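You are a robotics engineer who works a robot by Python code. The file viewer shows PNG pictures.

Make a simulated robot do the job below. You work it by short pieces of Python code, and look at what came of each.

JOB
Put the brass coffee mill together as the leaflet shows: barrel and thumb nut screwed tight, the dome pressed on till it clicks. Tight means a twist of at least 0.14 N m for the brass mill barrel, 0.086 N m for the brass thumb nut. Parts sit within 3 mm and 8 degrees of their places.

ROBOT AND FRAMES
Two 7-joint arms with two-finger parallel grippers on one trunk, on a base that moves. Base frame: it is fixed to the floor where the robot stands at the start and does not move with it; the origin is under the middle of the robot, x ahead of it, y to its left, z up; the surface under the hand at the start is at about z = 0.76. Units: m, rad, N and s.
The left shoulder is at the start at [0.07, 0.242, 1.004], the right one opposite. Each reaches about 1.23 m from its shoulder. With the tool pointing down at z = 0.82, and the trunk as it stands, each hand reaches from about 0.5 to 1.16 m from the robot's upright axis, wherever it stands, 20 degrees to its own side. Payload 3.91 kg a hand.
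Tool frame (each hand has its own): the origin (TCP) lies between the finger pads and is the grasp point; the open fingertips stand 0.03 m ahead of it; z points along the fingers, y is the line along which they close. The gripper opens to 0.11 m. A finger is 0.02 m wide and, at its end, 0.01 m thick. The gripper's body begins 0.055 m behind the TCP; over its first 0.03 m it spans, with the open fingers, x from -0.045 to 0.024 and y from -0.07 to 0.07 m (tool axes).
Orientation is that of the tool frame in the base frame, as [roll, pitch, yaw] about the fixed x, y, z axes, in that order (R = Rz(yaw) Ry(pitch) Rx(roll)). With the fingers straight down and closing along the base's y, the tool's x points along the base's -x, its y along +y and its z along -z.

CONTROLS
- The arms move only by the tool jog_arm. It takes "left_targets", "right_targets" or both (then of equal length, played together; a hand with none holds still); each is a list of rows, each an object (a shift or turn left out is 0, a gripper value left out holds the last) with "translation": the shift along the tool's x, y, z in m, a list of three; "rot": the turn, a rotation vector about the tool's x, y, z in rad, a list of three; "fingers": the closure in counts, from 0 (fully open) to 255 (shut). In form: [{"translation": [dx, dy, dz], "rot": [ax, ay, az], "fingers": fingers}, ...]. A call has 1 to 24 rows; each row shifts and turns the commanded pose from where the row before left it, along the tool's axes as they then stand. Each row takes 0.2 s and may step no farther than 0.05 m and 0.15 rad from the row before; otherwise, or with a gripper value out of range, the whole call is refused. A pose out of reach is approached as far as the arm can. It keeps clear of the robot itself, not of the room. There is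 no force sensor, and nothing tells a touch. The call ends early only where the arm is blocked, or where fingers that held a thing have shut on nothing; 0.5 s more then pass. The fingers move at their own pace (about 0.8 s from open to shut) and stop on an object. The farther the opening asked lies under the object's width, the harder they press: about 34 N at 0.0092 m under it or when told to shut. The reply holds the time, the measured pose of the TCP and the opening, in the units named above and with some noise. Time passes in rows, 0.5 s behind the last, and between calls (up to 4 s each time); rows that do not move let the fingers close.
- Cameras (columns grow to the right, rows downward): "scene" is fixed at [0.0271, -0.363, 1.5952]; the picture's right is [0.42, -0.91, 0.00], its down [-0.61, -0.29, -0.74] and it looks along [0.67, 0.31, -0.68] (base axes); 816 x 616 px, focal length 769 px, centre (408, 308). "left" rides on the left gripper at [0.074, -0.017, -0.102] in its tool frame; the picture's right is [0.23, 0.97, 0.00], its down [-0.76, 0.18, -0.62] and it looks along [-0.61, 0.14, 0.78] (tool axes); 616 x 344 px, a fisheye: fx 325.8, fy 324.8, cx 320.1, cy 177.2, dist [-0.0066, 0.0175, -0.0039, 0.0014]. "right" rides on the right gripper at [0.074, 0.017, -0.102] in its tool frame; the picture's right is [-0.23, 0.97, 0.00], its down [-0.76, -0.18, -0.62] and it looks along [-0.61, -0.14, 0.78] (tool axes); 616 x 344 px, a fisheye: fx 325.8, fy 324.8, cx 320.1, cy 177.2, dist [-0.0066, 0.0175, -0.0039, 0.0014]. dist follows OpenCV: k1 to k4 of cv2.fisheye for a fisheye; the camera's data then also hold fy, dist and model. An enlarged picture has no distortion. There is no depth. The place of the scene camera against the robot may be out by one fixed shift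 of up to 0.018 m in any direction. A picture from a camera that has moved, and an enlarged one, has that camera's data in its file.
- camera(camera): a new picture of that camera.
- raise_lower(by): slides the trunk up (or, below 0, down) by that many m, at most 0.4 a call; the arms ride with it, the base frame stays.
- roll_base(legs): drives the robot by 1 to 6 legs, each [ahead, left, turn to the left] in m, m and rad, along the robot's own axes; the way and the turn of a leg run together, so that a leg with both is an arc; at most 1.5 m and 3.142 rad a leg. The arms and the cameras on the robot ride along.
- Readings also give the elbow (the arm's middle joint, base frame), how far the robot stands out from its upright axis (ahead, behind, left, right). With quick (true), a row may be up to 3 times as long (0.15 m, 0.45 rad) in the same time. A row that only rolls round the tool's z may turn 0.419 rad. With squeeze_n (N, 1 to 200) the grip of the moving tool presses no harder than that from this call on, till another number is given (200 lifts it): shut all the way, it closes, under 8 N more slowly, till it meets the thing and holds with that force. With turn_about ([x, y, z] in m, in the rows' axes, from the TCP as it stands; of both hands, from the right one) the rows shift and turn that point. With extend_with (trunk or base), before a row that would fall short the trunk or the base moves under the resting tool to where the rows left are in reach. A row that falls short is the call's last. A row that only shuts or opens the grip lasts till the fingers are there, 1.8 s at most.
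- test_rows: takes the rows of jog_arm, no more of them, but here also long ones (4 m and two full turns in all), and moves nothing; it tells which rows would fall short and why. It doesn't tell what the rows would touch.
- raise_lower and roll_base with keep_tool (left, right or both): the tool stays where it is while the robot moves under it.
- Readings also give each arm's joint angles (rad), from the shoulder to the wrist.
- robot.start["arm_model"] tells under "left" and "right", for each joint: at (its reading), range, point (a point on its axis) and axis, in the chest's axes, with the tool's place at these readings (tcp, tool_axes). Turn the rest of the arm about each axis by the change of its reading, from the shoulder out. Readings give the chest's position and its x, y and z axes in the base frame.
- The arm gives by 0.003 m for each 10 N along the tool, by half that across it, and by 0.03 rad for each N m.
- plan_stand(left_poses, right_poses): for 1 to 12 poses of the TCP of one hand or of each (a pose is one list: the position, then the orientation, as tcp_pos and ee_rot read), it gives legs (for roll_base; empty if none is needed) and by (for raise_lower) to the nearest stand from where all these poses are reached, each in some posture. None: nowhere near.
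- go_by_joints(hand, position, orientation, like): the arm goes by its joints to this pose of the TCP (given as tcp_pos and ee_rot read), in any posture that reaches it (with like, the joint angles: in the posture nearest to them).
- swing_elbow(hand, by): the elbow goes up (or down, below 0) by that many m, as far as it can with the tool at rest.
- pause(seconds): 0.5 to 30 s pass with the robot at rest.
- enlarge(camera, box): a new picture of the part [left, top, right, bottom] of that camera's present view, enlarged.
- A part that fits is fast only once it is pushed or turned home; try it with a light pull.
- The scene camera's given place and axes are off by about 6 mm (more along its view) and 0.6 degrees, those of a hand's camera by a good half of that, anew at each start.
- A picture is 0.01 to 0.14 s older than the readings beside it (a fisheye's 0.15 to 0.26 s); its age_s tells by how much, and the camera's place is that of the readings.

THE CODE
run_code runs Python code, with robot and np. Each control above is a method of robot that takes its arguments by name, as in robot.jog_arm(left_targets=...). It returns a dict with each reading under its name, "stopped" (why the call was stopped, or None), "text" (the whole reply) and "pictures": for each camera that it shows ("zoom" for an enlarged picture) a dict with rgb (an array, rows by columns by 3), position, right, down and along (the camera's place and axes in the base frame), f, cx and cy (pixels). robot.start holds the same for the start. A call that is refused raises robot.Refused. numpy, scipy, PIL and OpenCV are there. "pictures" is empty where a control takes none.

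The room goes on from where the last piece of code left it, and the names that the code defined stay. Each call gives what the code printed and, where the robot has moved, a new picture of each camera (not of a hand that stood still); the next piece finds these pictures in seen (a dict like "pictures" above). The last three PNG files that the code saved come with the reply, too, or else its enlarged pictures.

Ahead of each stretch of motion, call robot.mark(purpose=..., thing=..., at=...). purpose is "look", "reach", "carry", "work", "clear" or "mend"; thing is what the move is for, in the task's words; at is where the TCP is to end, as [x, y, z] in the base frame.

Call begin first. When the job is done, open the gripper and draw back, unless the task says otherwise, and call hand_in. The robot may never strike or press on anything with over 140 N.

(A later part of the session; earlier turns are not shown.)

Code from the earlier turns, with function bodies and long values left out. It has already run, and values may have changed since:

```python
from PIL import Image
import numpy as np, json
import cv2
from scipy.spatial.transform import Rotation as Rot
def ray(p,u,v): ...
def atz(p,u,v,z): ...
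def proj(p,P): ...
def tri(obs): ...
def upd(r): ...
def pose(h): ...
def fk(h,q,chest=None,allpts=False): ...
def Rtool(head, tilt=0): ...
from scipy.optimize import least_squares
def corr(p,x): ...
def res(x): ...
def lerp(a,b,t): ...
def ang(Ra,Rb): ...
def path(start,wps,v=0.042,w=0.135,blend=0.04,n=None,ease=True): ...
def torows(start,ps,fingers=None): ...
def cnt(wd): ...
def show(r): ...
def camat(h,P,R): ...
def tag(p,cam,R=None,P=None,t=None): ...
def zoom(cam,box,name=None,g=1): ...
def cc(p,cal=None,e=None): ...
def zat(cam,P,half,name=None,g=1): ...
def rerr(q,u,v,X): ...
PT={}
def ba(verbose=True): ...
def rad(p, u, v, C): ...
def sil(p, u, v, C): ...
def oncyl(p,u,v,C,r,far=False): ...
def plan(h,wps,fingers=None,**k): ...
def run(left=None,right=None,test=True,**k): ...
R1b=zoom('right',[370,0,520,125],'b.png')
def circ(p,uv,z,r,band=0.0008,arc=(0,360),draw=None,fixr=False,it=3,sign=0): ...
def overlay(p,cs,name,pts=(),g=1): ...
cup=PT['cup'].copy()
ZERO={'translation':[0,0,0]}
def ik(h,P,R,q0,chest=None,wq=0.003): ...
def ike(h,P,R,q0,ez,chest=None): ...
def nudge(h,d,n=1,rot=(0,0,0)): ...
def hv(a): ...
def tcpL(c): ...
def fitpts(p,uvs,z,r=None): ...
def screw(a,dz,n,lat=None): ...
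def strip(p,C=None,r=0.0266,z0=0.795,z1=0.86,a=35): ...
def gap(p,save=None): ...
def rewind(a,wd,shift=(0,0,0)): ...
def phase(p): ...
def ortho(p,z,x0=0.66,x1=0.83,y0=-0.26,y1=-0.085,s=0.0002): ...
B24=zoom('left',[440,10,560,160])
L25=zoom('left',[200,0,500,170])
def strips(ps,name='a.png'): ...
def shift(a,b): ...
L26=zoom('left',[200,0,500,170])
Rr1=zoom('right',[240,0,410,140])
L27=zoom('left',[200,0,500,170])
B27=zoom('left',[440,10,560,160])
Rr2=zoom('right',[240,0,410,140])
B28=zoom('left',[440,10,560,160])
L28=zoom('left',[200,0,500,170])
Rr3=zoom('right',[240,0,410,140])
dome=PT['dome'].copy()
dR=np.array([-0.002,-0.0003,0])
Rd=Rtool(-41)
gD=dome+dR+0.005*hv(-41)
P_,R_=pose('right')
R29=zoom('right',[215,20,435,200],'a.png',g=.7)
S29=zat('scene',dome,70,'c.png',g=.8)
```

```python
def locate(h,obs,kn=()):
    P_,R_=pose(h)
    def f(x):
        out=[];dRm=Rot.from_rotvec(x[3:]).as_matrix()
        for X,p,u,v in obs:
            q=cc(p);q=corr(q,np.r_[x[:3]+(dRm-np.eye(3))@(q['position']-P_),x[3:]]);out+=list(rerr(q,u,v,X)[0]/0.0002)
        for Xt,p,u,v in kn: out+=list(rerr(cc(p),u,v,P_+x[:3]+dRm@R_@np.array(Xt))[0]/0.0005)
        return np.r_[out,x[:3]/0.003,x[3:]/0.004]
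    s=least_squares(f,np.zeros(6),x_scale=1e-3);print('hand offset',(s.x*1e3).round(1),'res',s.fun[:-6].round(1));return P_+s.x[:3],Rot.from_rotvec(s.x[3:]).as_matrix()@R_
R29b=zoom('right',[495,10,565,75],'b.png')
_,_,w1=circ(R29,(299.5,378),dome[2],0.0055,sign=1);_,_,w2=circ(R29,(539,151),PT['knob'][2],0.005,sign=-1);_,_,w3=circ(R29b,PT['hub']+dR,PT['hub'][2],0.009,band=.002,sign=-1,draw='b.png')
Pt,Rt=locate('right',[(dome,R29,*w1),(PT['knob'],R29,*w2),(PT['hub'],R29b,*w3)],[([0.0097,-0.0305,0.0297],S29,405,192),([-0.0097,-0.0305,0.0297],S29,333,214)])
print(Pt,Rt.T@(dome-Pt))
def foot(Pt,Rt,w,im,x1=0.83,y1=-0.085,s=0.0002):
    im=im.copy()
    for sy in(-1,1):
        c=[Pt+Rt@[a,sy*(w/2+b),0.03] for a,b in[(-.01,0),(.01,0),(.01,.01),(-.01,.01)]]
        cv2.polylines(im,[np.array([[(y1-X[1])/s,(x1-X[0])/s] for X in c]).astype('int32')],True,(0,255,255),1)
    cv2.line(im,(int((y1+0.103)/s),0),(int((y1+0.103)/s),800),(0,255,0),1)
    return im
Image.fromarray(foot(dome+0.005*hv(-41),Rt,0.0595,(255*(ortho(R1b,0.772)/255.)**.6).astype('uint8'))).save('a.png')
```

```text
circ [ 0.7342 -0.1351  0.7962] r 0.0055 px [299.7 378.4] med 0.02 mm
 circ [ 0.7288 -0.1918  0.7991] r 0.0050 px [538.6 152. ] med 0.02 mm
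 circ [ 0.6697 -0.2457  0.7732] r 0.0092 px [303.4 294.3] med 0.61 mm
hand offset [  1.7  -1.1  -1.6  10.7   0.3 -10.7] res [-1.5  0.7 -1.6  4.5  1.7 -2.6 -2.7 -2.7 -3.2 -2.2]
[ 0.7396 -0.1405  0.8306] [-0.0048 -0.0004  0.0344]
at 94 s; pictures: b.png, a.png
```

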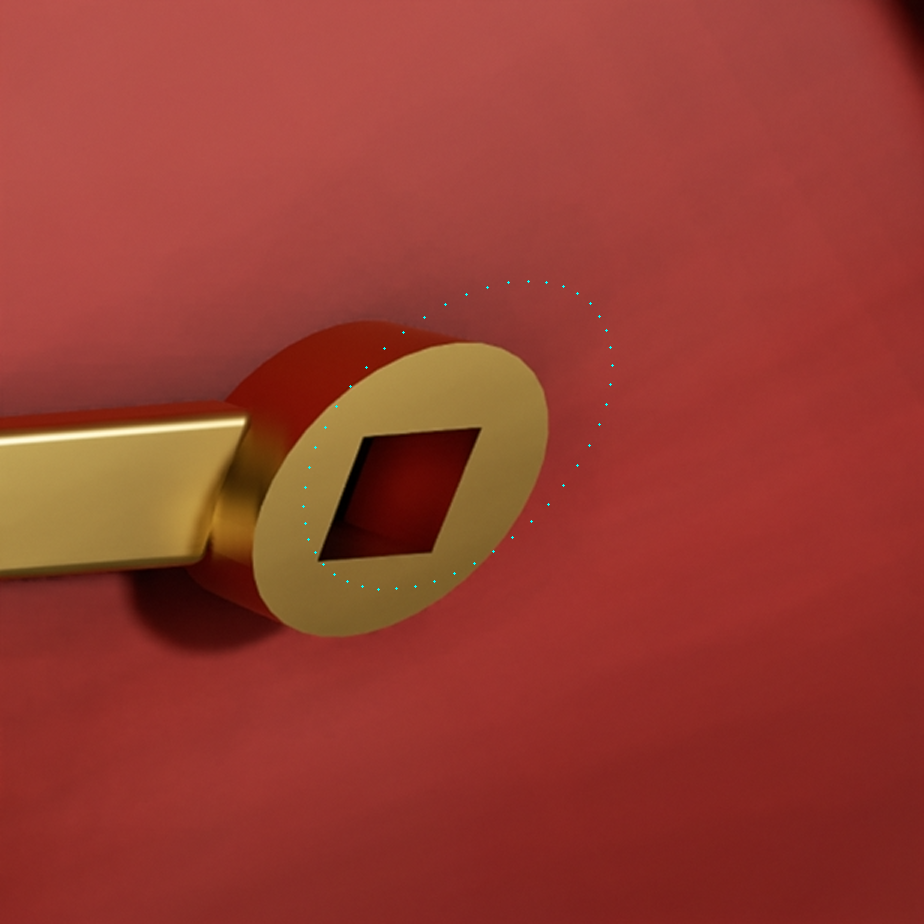

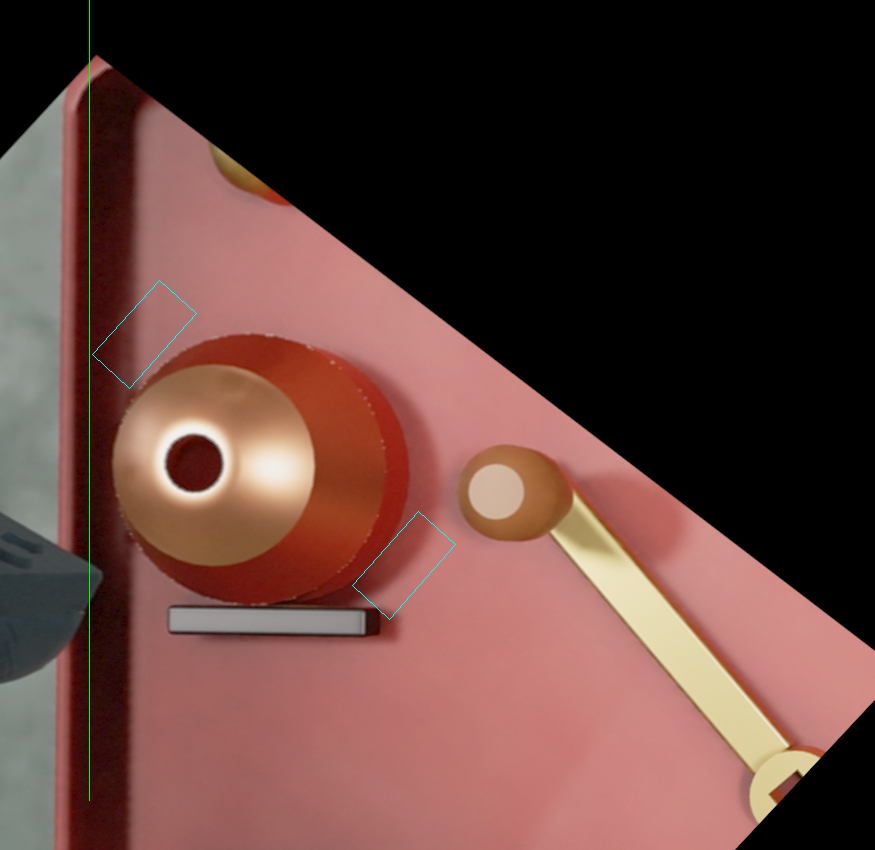

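```python
w3=np.mean([(363,437),(482,427),(432,552),(317,561)],0)/1.5
Pt,Rt=locate('right',[(dome,R29,*w1),(PT['knob'],R29,*w2),(PT['hub'],R29b,*w3)],[([0.0097,-0.0305,0.0297],S29,405,192),([-0.0097,-0.0305,0.0297],S29,333,214)])
print(Pt,Rt.T@(dome-Pt),Rot.from_matrix(Rt).as_euler('xyz'))
R29n=zoom('right',[190,5,260,75],'b.png')
```

```text
hand offset [ 2.1 -1.2 -0.1 -4.1  1.6  7.8] res [-0.2  1.3 -0.5  1.1 -0.8 -0.1 -2.9 -0.9 -3.7 -1.2]
[ 0.74   -0.1406  0.8321] [-0.0054 -0.0008  0.0359] [ 3.1348 -0.0035 -0.7091]
at 94 s; pictures: b.png
```

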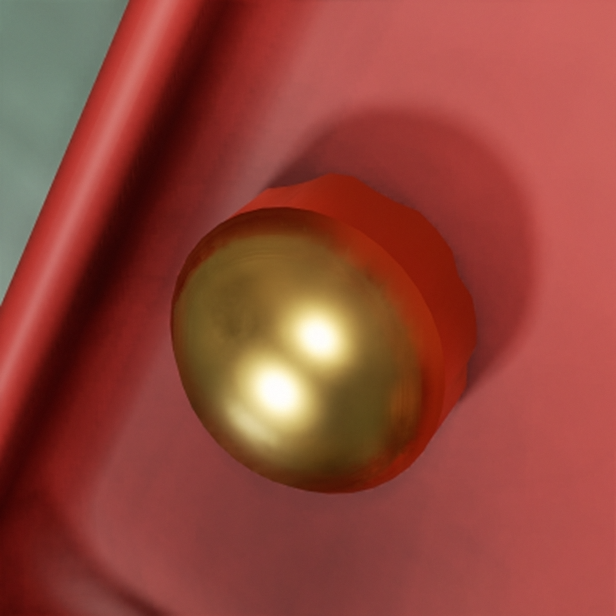

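```python
rows=[{'translation':[0.0006,0,0.010]},{'translation':[0,0,0.012]},{'translation':[0,0,0.008]},{'translation':[0,-0.0003,0.0053]},ZERO]
r=run(right=rows,test=False)
R30=zoom('right',[215,40,435,220],'a.png',g=.7);S30=zat('scene',dome-[0,0,0.015],45,'c.png',g=.7)
```

```text
stopped: None t 95.6
left [0.7239, -0.0032, 0.7929] [-3.141, -1.149, -0.96] 0.0511 q [1.464, 0.449, -1.696, 1.92, -2.407, 0.38, 0.745] elb [0.4115, 0.5866, 0.9472]
right [0.7388, -0.1389, 0.7989] [3.14, -0.002, -0.717] 0.0595 q [-0.894, 2.208, 0.686, 2.011, 1.801, -1.14, -1.3] elb [0.4998, -0.5358, 1.1954]
chest [-0.0108, 0.0093, 1.0047]
right joints allow a turn about the tool's z of: [4.538, -1.745]
at 96 s; pictures: scene, right, a.png, c.png
```

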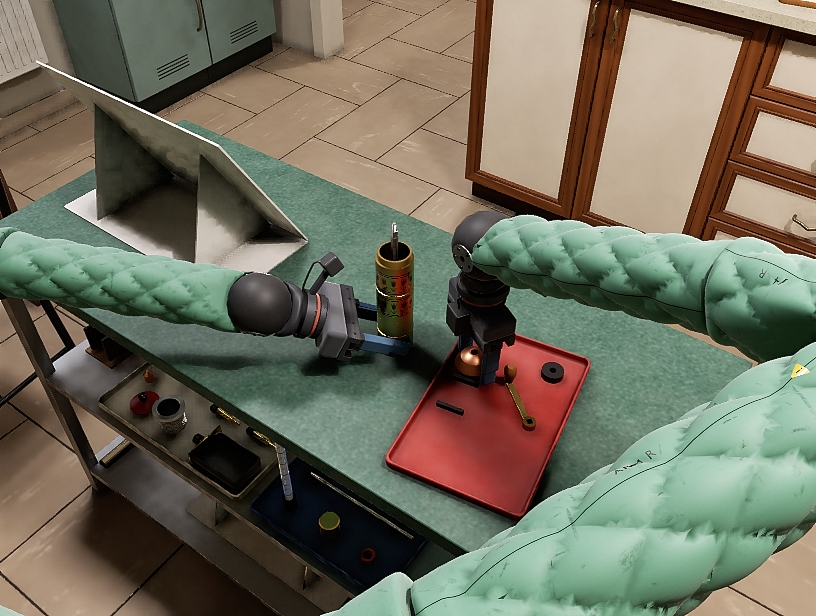

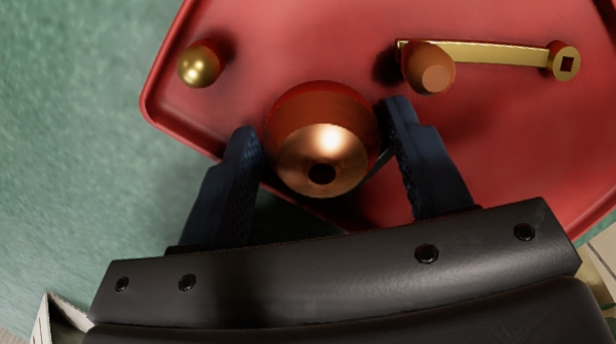

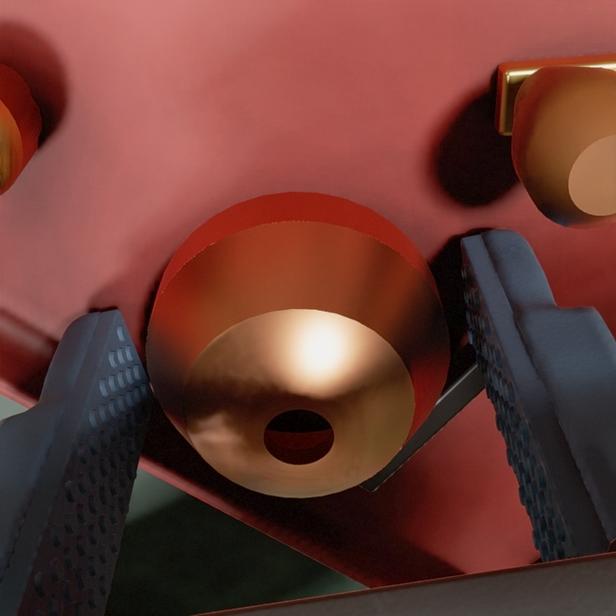

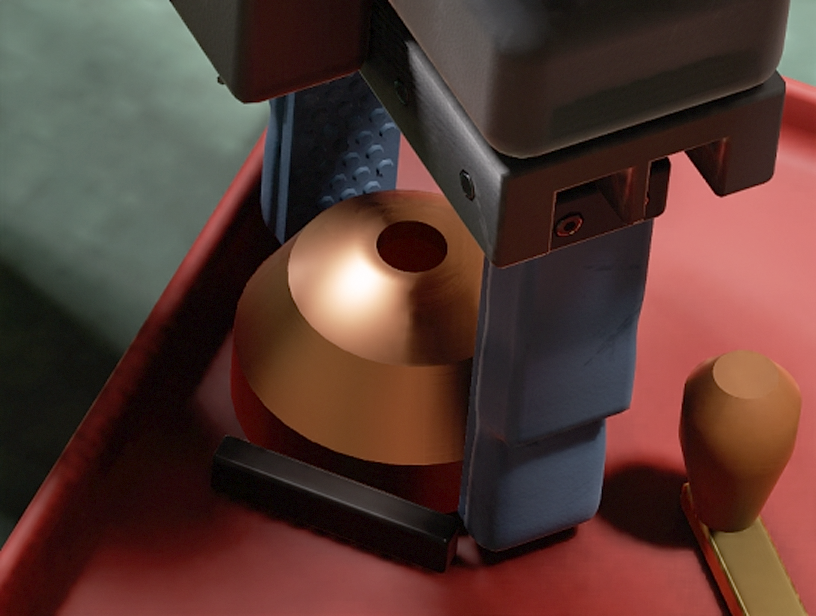

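```python
Xs=Pt+Rt@[0.009,0.044,0.01];print(sil(S29,558,313,Xs),sil(S30,630,411,Xs))
r=run(right=[{'fingers':255},ZERO],test=False)
R31=zoom('right',[240,70,410,220]);S31=zat('scene',dome-[0,0,0.015],45,'c.png',g=.7)
P_,R_=pose('right');Pg=P_.copy()
Cd,_,_=circ(R31,atz(cc(R30),299,437,dome[2]),dome[2],0.0055,sign=1,band=.0015,draw='a.png');print(R_.T@(Cd-P_))
robot.mark(purpose='carry',thing='dome',at=[0.733,-0.019,0.962])
r=run(right=nudge('right',[0,0,0.006])+nudge('right',[0,0,0.02],2),test=False)
R32=zoom('right',[240,70,410,220],'b.png',g=.7)
```

```text
[-0.0011  0.8321] [0.0001 0.7972]
stopped: None t 96.9
left [0.7239, -0.0032, 0.7928] [-3.141, -1.149, -0.96] 0.0511 q [1.464, 0.449, -1.696, 1.92, -2.407, 0.38, 0.745] elb [0.4115, 0.5866, 0.9472]
right [0.7385, -0.1394, 0.7992] [-3.139, 0.003, -0.716] 0.0524 q [-0.892, 2.204, 0.686, 2.011, 1.801, -1.138, -1.304] elb [0.4961, -0.5384, 1.197]
chest [-0.0108, 0.0093, 1.0047]
right joints allow a turn about the tool's z of: [4.538, -1.745]
 circ [ 0.7344 -0.137   0.7962] r 0.0056 px [303.5 415.6] med 0.00 mm
[-0.0047  0.0009  0.003 ]
stopped: None t 97.9
left [0.7239, -0.0032, 0.7929] [-3.139, -1.149, -0.961] 0.0511 q [1.464, 0.449, -1.696, 1.92, -2.407, 0.38, 0.745] elb [0.4115, 0.5866, 0.9472]
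right [0.7375, -0.1412, 0.8253] [-3.139, 0.003, -0.716] 0.0524 q [-0.855, 2.199, 0.695, 2.012, 1.831, -1.173, -1.314] elb [0.4882, -0.5426, 1.2035]
chest [-0.011, 0.0093, 1.0047]
right joints allow a turn about the tool's z of: [4.538, -1.571]
at 98 s; pictures: scene, right, c.png, a.png, b.png
```

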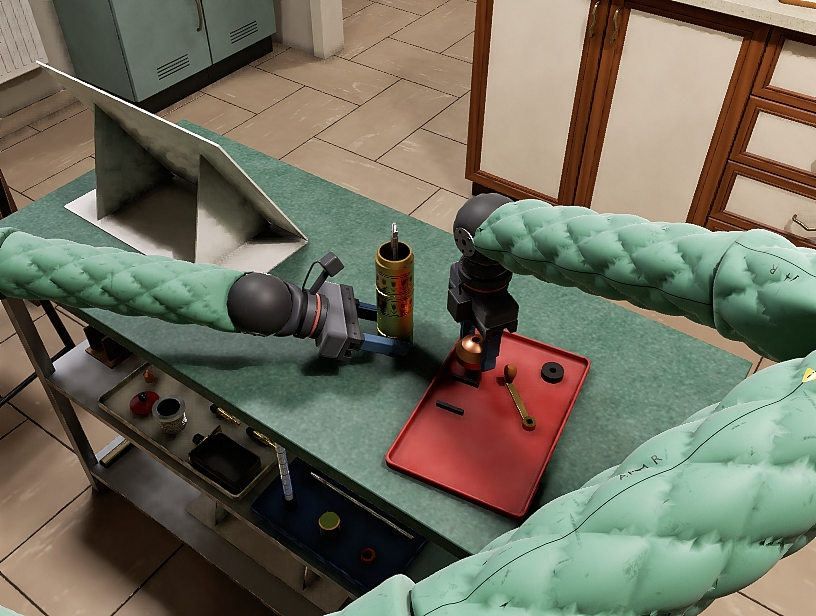

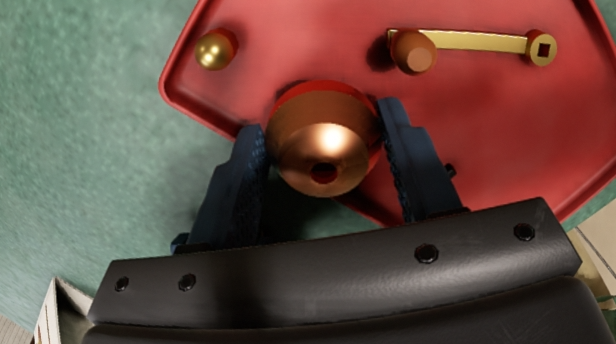

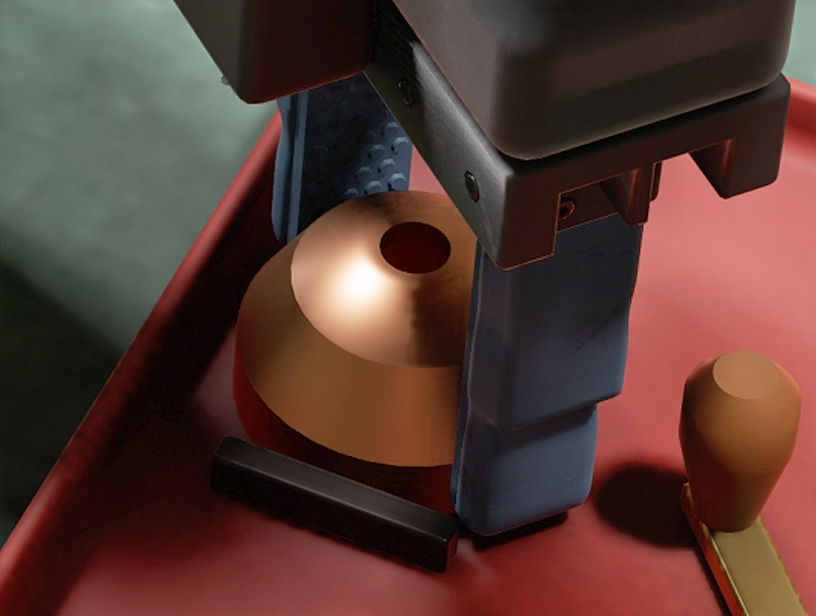

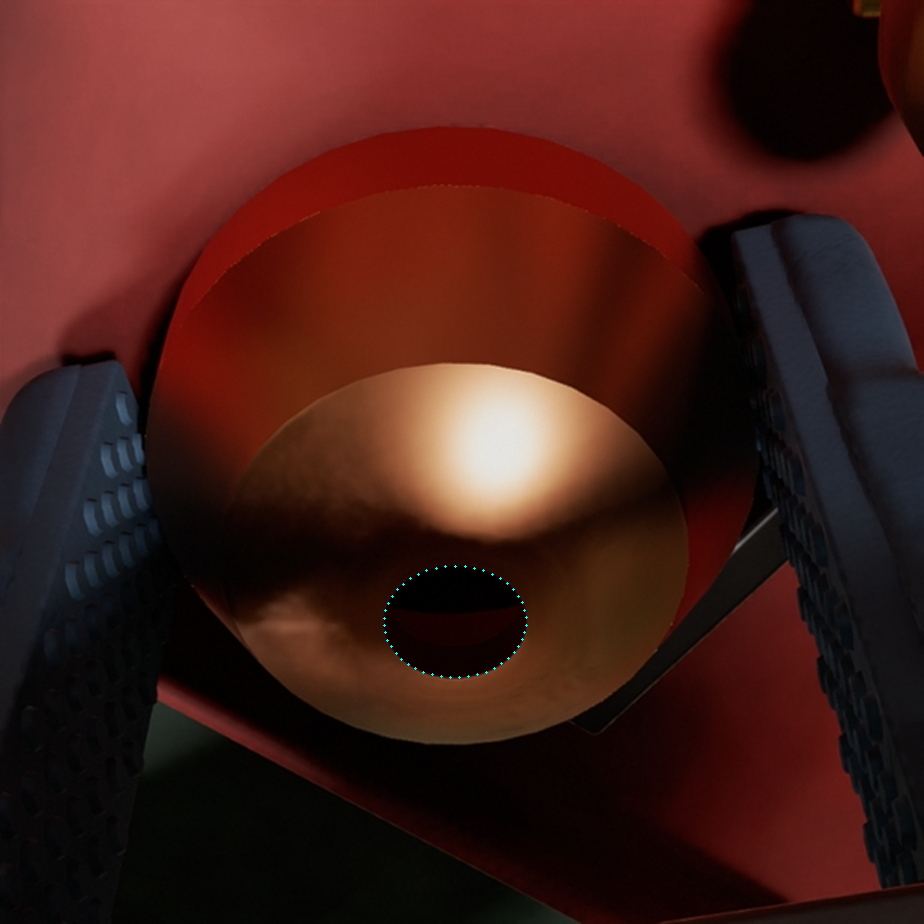

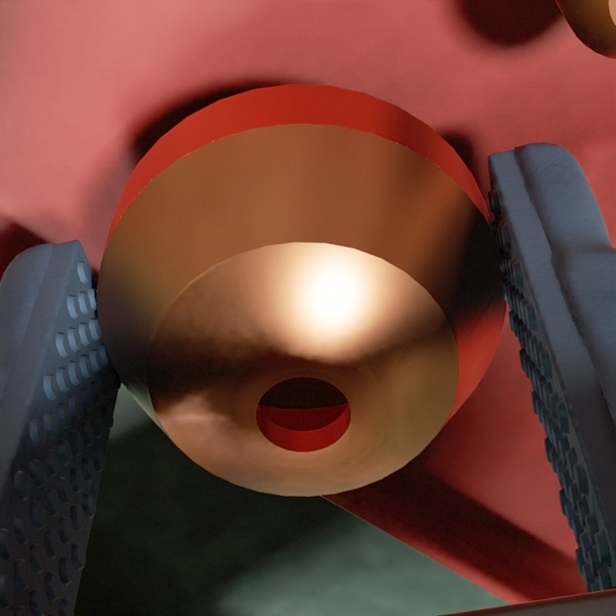

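```python
S33=zat('scene',[cup[0],cup[1],0.96],45,'b.png')
offD=np.array([-0.0042,0.0009,0.002]);ax=np.array([0.7297,-0.0143,0])
def tcpD(z): return ax+[0,0,z]-Rd@offD
P_,R_=pose('right')
r=run(right=plan('right',[([P_[0],P_[1],0.95],Rd),([P_[0],P_[1]+0.04,1.04],Rd),(tcpD(1.04),Rd),(tcpD(1.008),Rd)],blend=[.03,.04,.015],v=0.035)+[ZERO])
R34=zoom('right',[240,30,410,220],'a.png',g=.7);S34=zat('scene',[cup[0],cup[1],0.975],50,'c.png')
```

```text
stopped: None t 100.5
left [0.724, -0.0033, 0.7929] [-3.139, -1.149, -0.961] 0.0511 q [1.461, 0.447, -1.696, 1.92, -2.409, 0.382, 0.747] elb [0.4093, 0.5897, 0.9462]
right [0.7352, -0.0139, 1.0083] [3.14, 0.0, -0.716] 0.0524 q [-0.735, 2.421, 0.86, 1.885, 2.115, -1.332, -1.278] elb [0.4933, -0.448, 1.3045]
chest [-0.0099, 0.0092, 1.0049]
right joints allow a turn about the tool's z of: [4.363, -1.745]
at 101 s; pictures: scene, right, b.png, a.png, c.png
```

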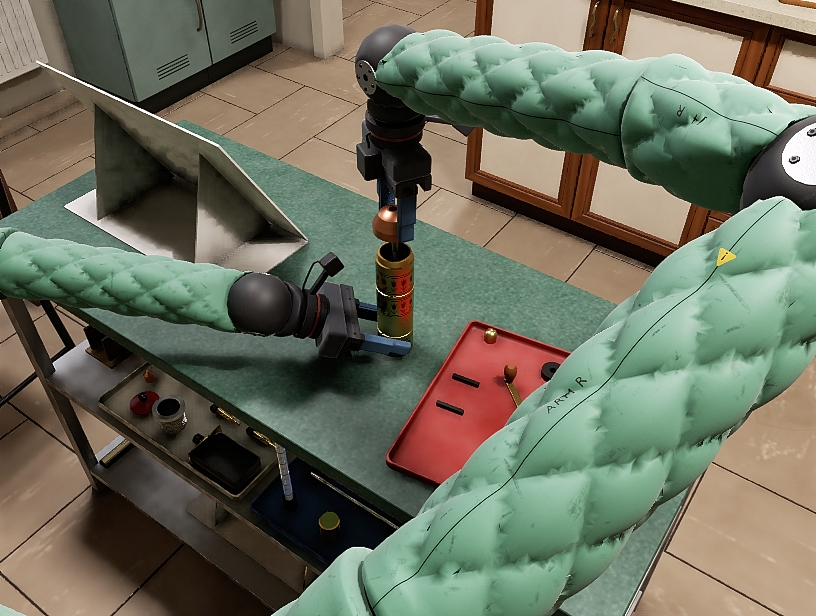

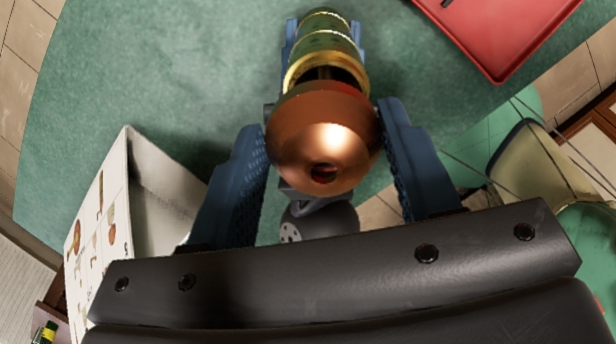

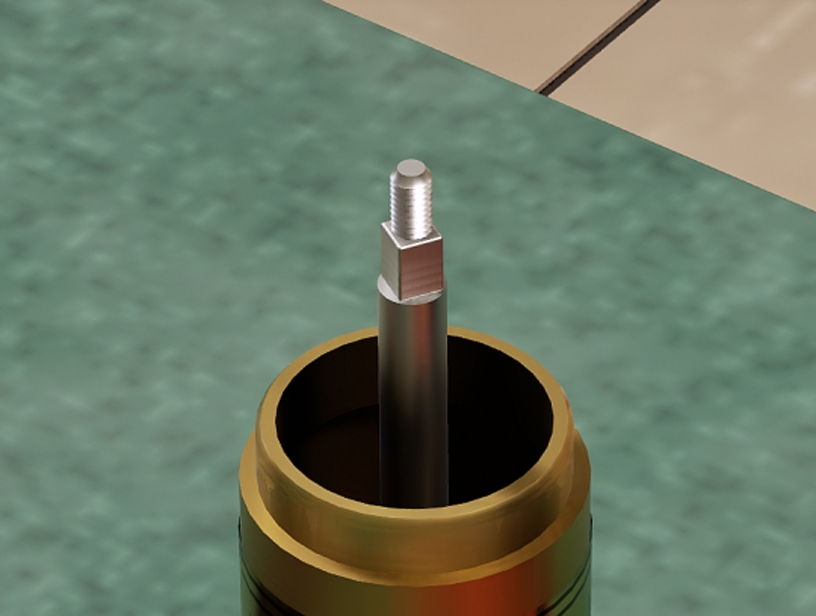

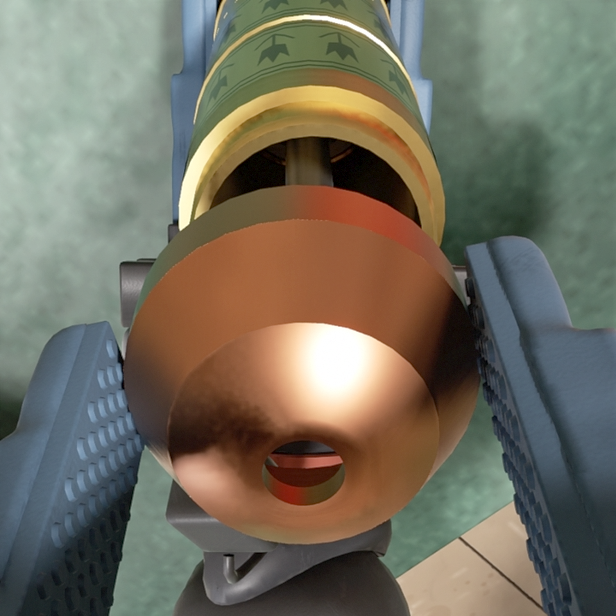

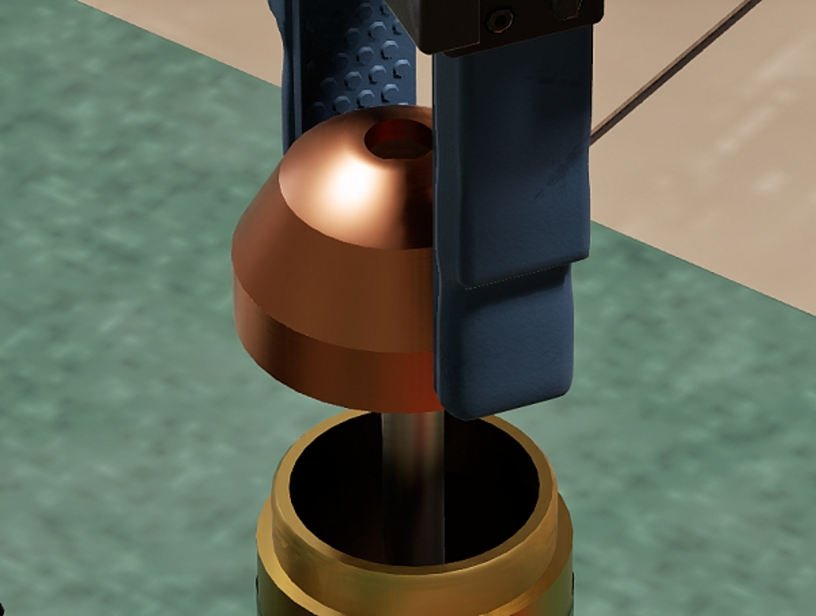

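```python
def nvec(p,C):
    d=(C-cc(p)['position'])[:2];d/=np.linalg.norm(d);return np.array([d[1],-d[0]])
def solve2(pa,da,pb,db,C=cup):
    return np.r_[np.linalg.solve(np.array([nvec(pa,C),nvec(pb,C)]),[da,db]),0]
print('tip',sil(S33,411,168,cup),'barrel',sil(S33,414.5,422,cup))
print('scene hole',sil(S34,399.5,139,cup),sil(S34,364,140,cup),'skirt',sil(S34,232,270,cup),'shaft',sil(S34,413,430,cup),'barrel',sil(S34,414.5,487,cup))
print('right hole',sil(R34,303.5,473,ax),'skirt',sil(R34,123.5,375,ax),sil(R34,482,375,ax),'shaft',sil(R34,309,180,ax),'barrel',sil(R34,179,222,ax),sil(R34,444,222,ax))
```

```text
tip [0.0005 0.9848] barrel [0.0006 0.9382]
scene hole [-0.001   1.0082] [-0.0065  1.0081] skirt [-0.0277  0.9838] shaft [0.0006 0.9504] barrel [0.0007 0.9385]
right hole [0.0039 1.0091] skirt [0.0296 0.9994] [-0.0221  0.997 ] shaft [0.0017 0.9065] barrel [0.0267 0.9452] [-0.0231  0.9475]
at 101 s; pictures: none, as the robot has not moved
```

```python
d=solve2(S34,0.00155,R34,-0.00205);print(d)
r=run(right=nudge('right',d+[0,0,-0.004])+nudge('right',[0,0,-0.022],3)+[ZERO],test=False)
R35=zoom('right',[275,125,370,220],'a.png',g=.7);S35=zat('scene',[cup[0],cup[1],0.965],45,'c.png')
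```

```text
[-0.0009 -0.0022  0.    ]
stopped: None t 101.7
left [0.724, -0.0033, 0.7928] [-3.141, -1.149, -0.96] 0.0511 q [1.463, 0.449, -1.696, 1.92, -2.407, 0.382, 0.747] elb [0.4097, 0.5868, 0.9458]
right [0.7346, -0.0189, 0.9824] [3.138, 0.0, -0.716] 0.0524 q [-0.759, 2.41, 0.853, 1.908, 2.084, -1.304, -1.264] elb [0.5002, -0.4548, 1.2933]
chest [-0.0103, 0.009, 1.0047]
right joints allow a turn about the tool's z of: [4.363, -1.745]
at 102 s; pictures: scene, right, a.png, c.png
```

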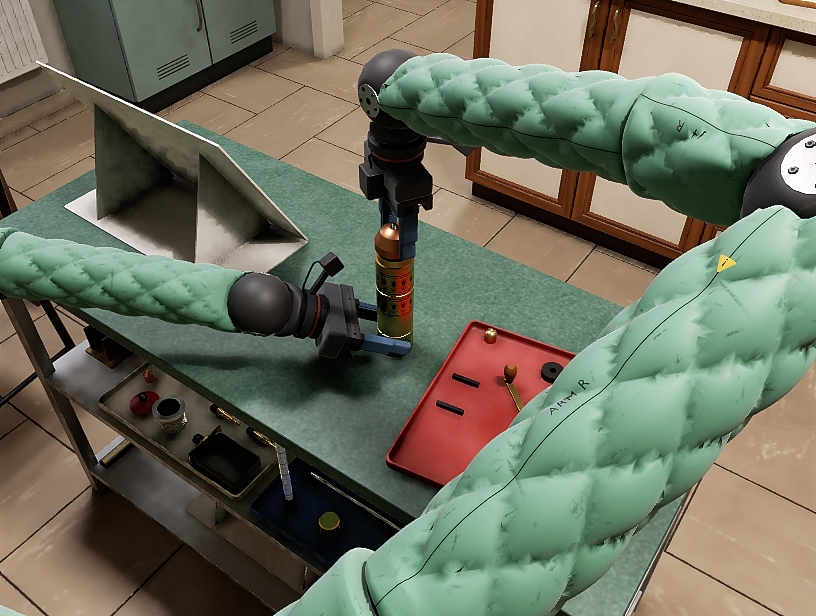

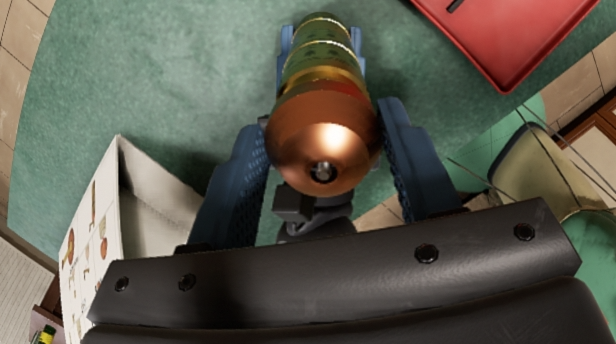

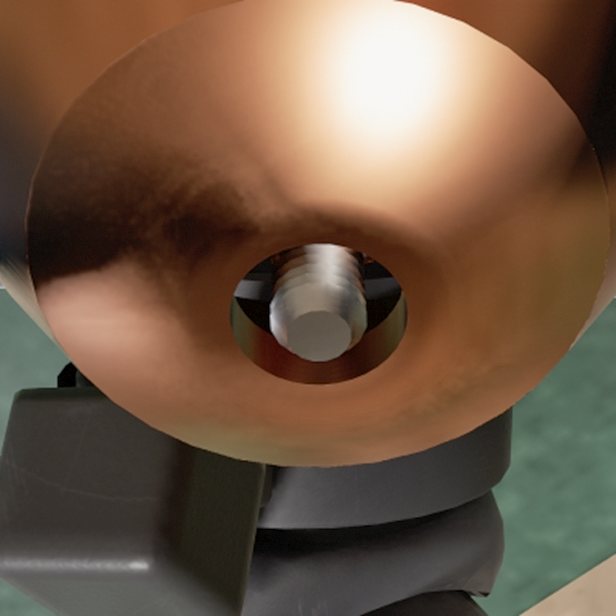

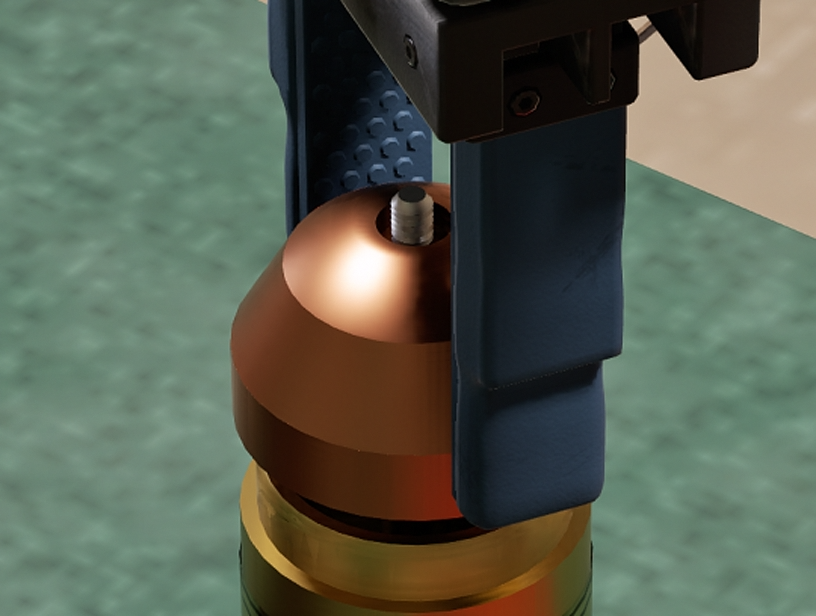

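```python
mill=cup+np.r_[0.0006*nvec(S33,cup),0]
print('shoulder',oncyl(S33,415,586,mill,.026),'dome bottom',oncyl(S35,415,521,mill,.0266),'skirt top',oncyl(S35,415,455,mill,.0266))
r=run(right=nudge('right',solve2(S34,-0.0002,R34,0)+[0,0,-0.004])+nudge('right',[0,0,-0.0135],3)+[ZERO],test=False)
R36=zoom('right',[240,30,410,220],'a.png',g=.7);S36=zat('scene',[cup[0],cup[1],0.95],45,'c.png')
```

```text
shoulder 0.9288 dome bottom 0.9467 skirt top 0.9589
stopped: None t 102.8
left [0.724, -0.0033, 0.7928] [-3.141, -1.149, -0.96] 0.0511 q [1.463, 0.449, -1.696, 1.92, -2.407, 0.382, 0.747] elb [0.4097, 0.5868, 0.9458]
right [0.7346, -0.0168, 0.9656] [3.14, 0.0, -0.716] 0.0524 q [-0.775, 2.412, 0.843, 1.916, 2.066, -1.279, -1.255] elb [0.4996, -0.4524, 1.2886]
chest [-0.0103, 0.009, 1.0047]
right joints allow a turn about the tool's z of: [4.363, -1.745]
at 103 s; pictures: scene, right, a.png, c.png
```

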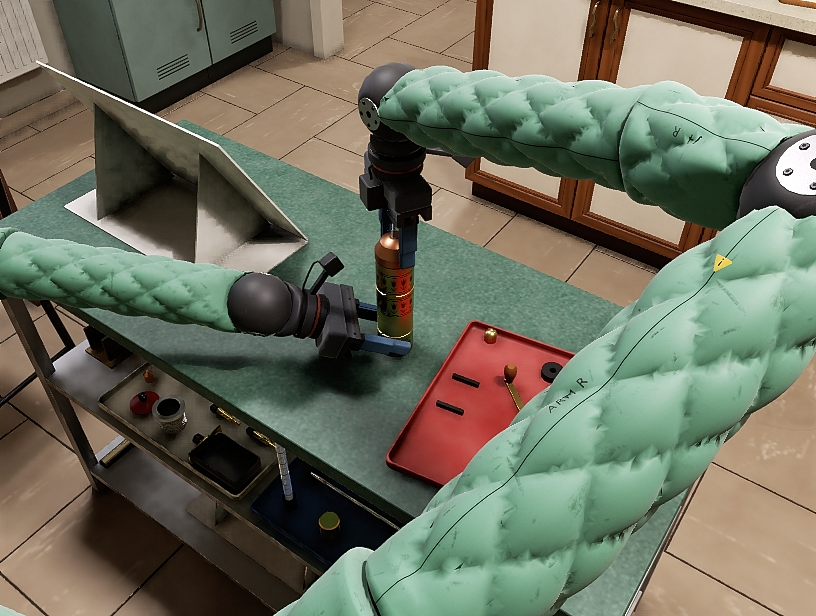

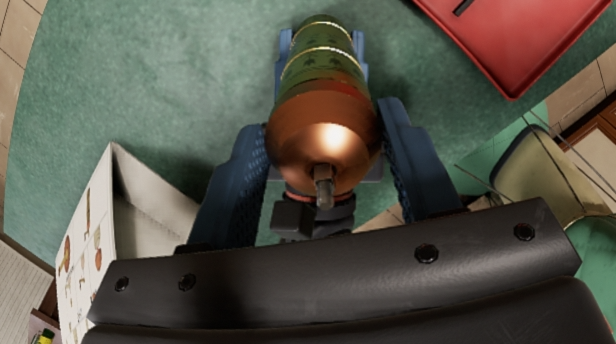

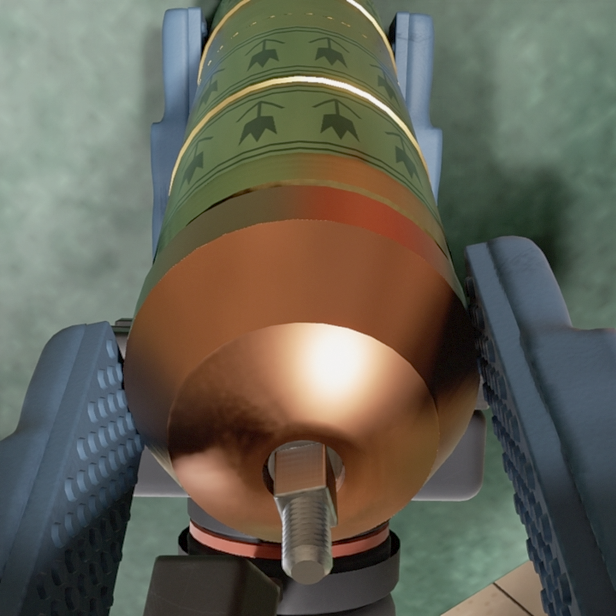

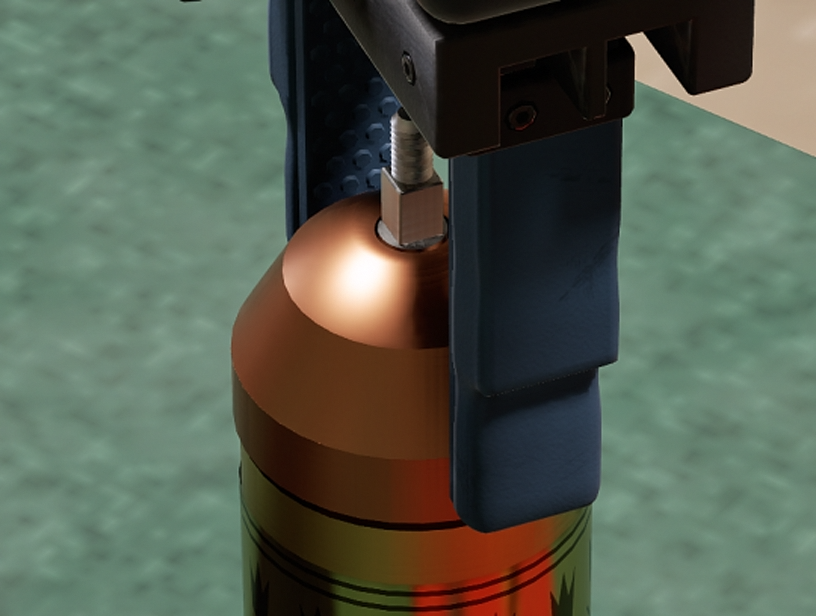

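```python
robot.mark(purpose='work',thing='dome',at=[0.7346,-0.017,0.963])
r=run(right=nudge('right',[0,0,-0.0055],3)+[ZERO],test=False)
R37=zoom('right',[240,30,410,220],'a.png',g=.7);S37=zat('scene',[cup[0],cup[1],0.95],45,'c.png')
```

```text
stopped: None t 103.7
left [0.724, -0.0033, 0.7928] [-3.141, -1.149, -0.96] 0.0511 q [1.463, 0.447, -1.696, 1.918, -2.407, 0.38, 0.747] elb [0.4097, 0.5868, 0.9458]
right [0.7336, -0.0183, 0.9647] [3.14, 0.0, -0.716] 0.0524 q [-0.777, 2.412, 0.841, 1.916, 2.065, -1.278, -1.255] elb [0.5044, -0.4478, 1.2883]
chest [-0.0123, 0.0096, 1.0052]
right joints allow a turn about the tool's z of: [4.363, -1.745]
at 104 s; pictures: scene, a.png, c.png
```

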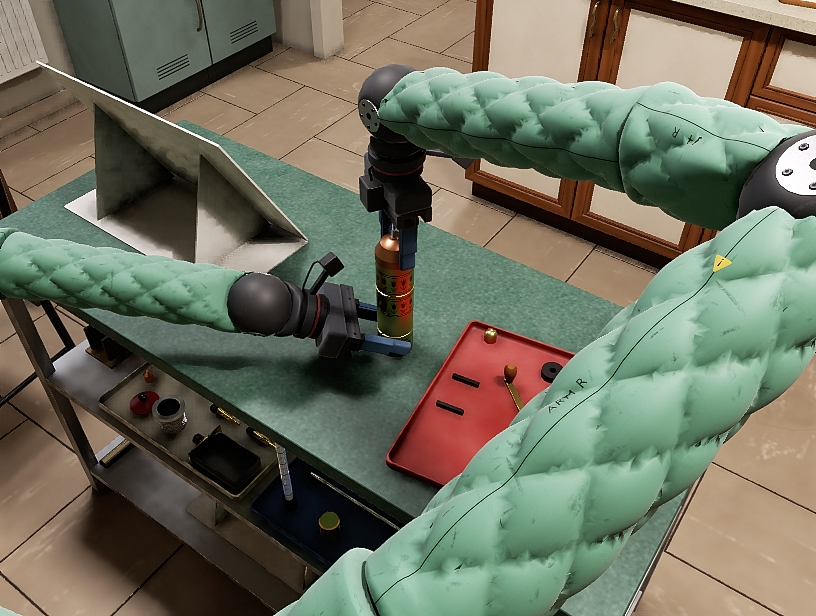

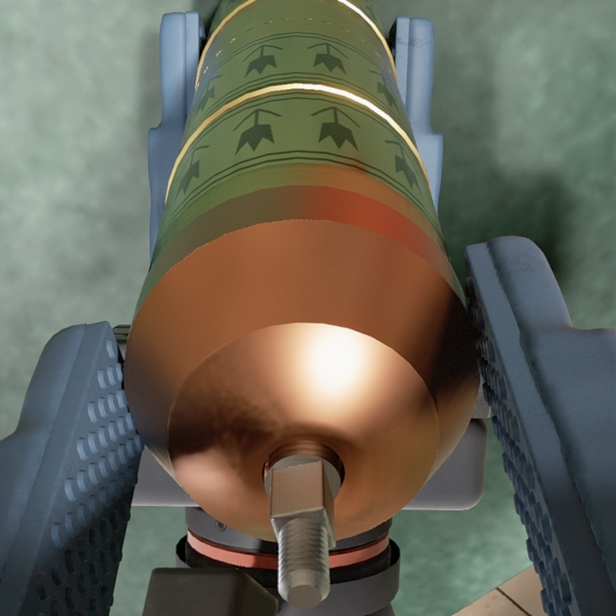

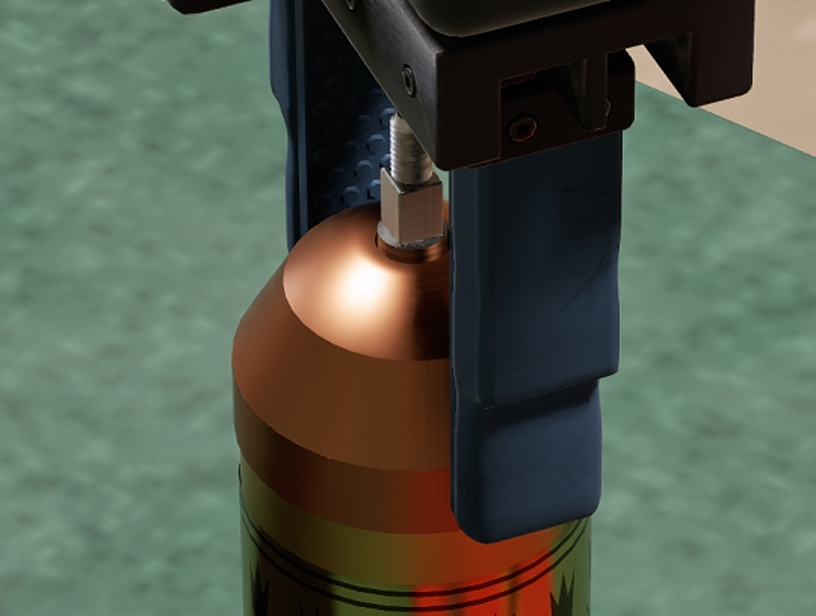

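```python
r=run(right=nudge('right',[0,0,0.0052],2)+[ZERO],test=False)
R38=zoom('right',[240,30,410,220],'a.png',g=.7);S38=zat('scene',[cup[0],cup[1],0.95],45,'c.png')
```

```text
stopped: None t 104.4
left [0.724, -0.0033, 0.7928] [-3.141, -1.149, -0.96] 0.0511 q [1.464, 0.447, -1.696, 1.92, -2.407, 0.382, 0.747] elb [0.4069, 0.5887, 0.9456]
right [0.7338, -0.0184, 0.9648] [3.138, 0.002, -0.716] 0.0524 q [-0.777, 2.41, 0.841, 1.916, 2.066, -1.279, -1.255] elb [0.5044, -0.4478, 1.2883]
chest [-0.01, 0.0091, 1.0048]
right joints allow a turn about the tool's z of: [4.363, -1.745]
at 104 s; pictures: scene, a.png, c.png
```

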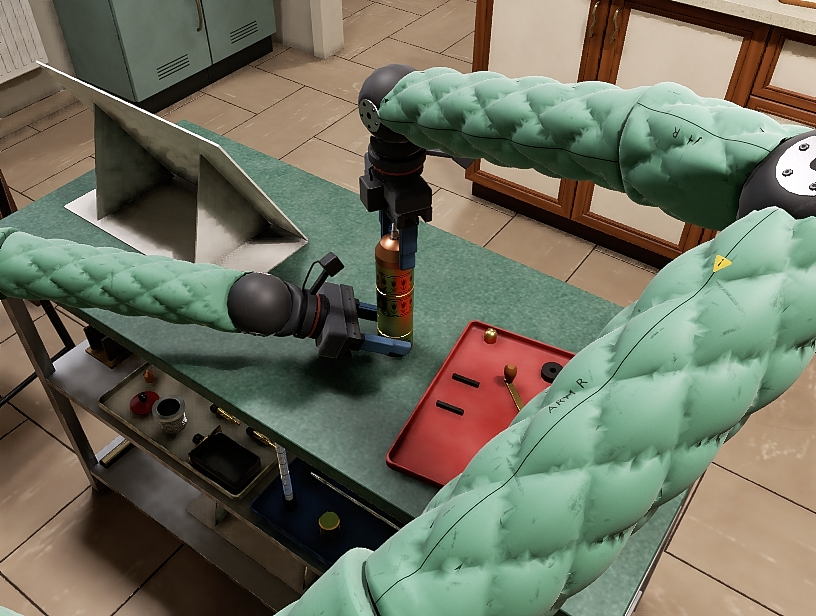

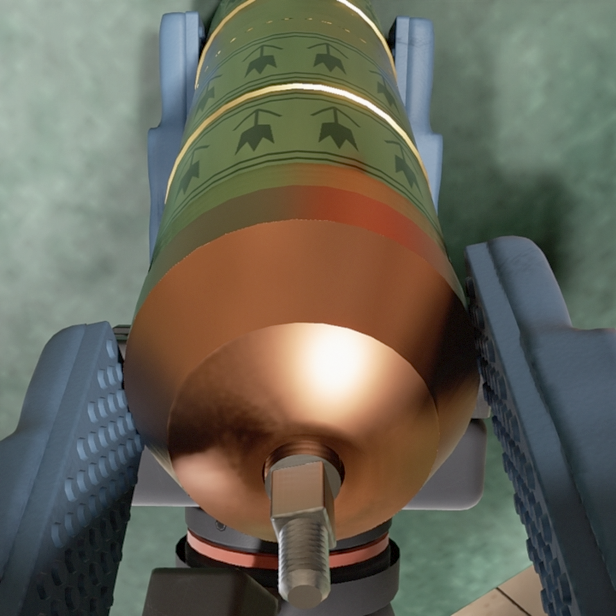

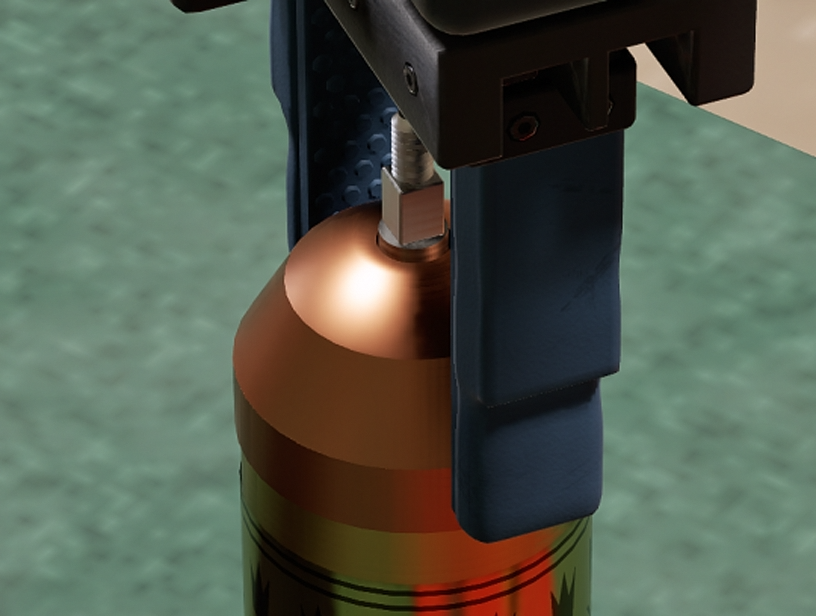

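```python
robot.mark(purpose='clear',thing='dome',at=[0.7338,-0.0184,1.04])
r=run(right=[{'fingers':cnt(0.07)}],test=False)
R39=zoom('right',[290,150,360,225],'a.png',g=.6);S39=zat('scene',[cup[0],cup[1],0.95],45,'c.png')
```

```text
stopped: None t 105.2
left [0.724, -0.0033, 0.7928] [-3.139, -1.149, -0.96] 0.0511 q [1.463, 0.449, -1.696, 1.92, -2.407, 0.382, 0.747] elb [0.4128, 0.5883, 0.9476]
right [0.7338, -0.0185, 0.9652] [3.14, 0.002, -0.716] 0.0695 q [-0.775, 2.41, 0.841, 1.916, 2.068, -1.279, -1.257] elb [0.5035, -0.4516, 1.2889]
chest [-0.0098, 0.0091, 1.005]
right joints allow a turn about the tool's z of: [4.363, -1.745]
at 105 s; pictures: scene, right, a.png, c.png
```

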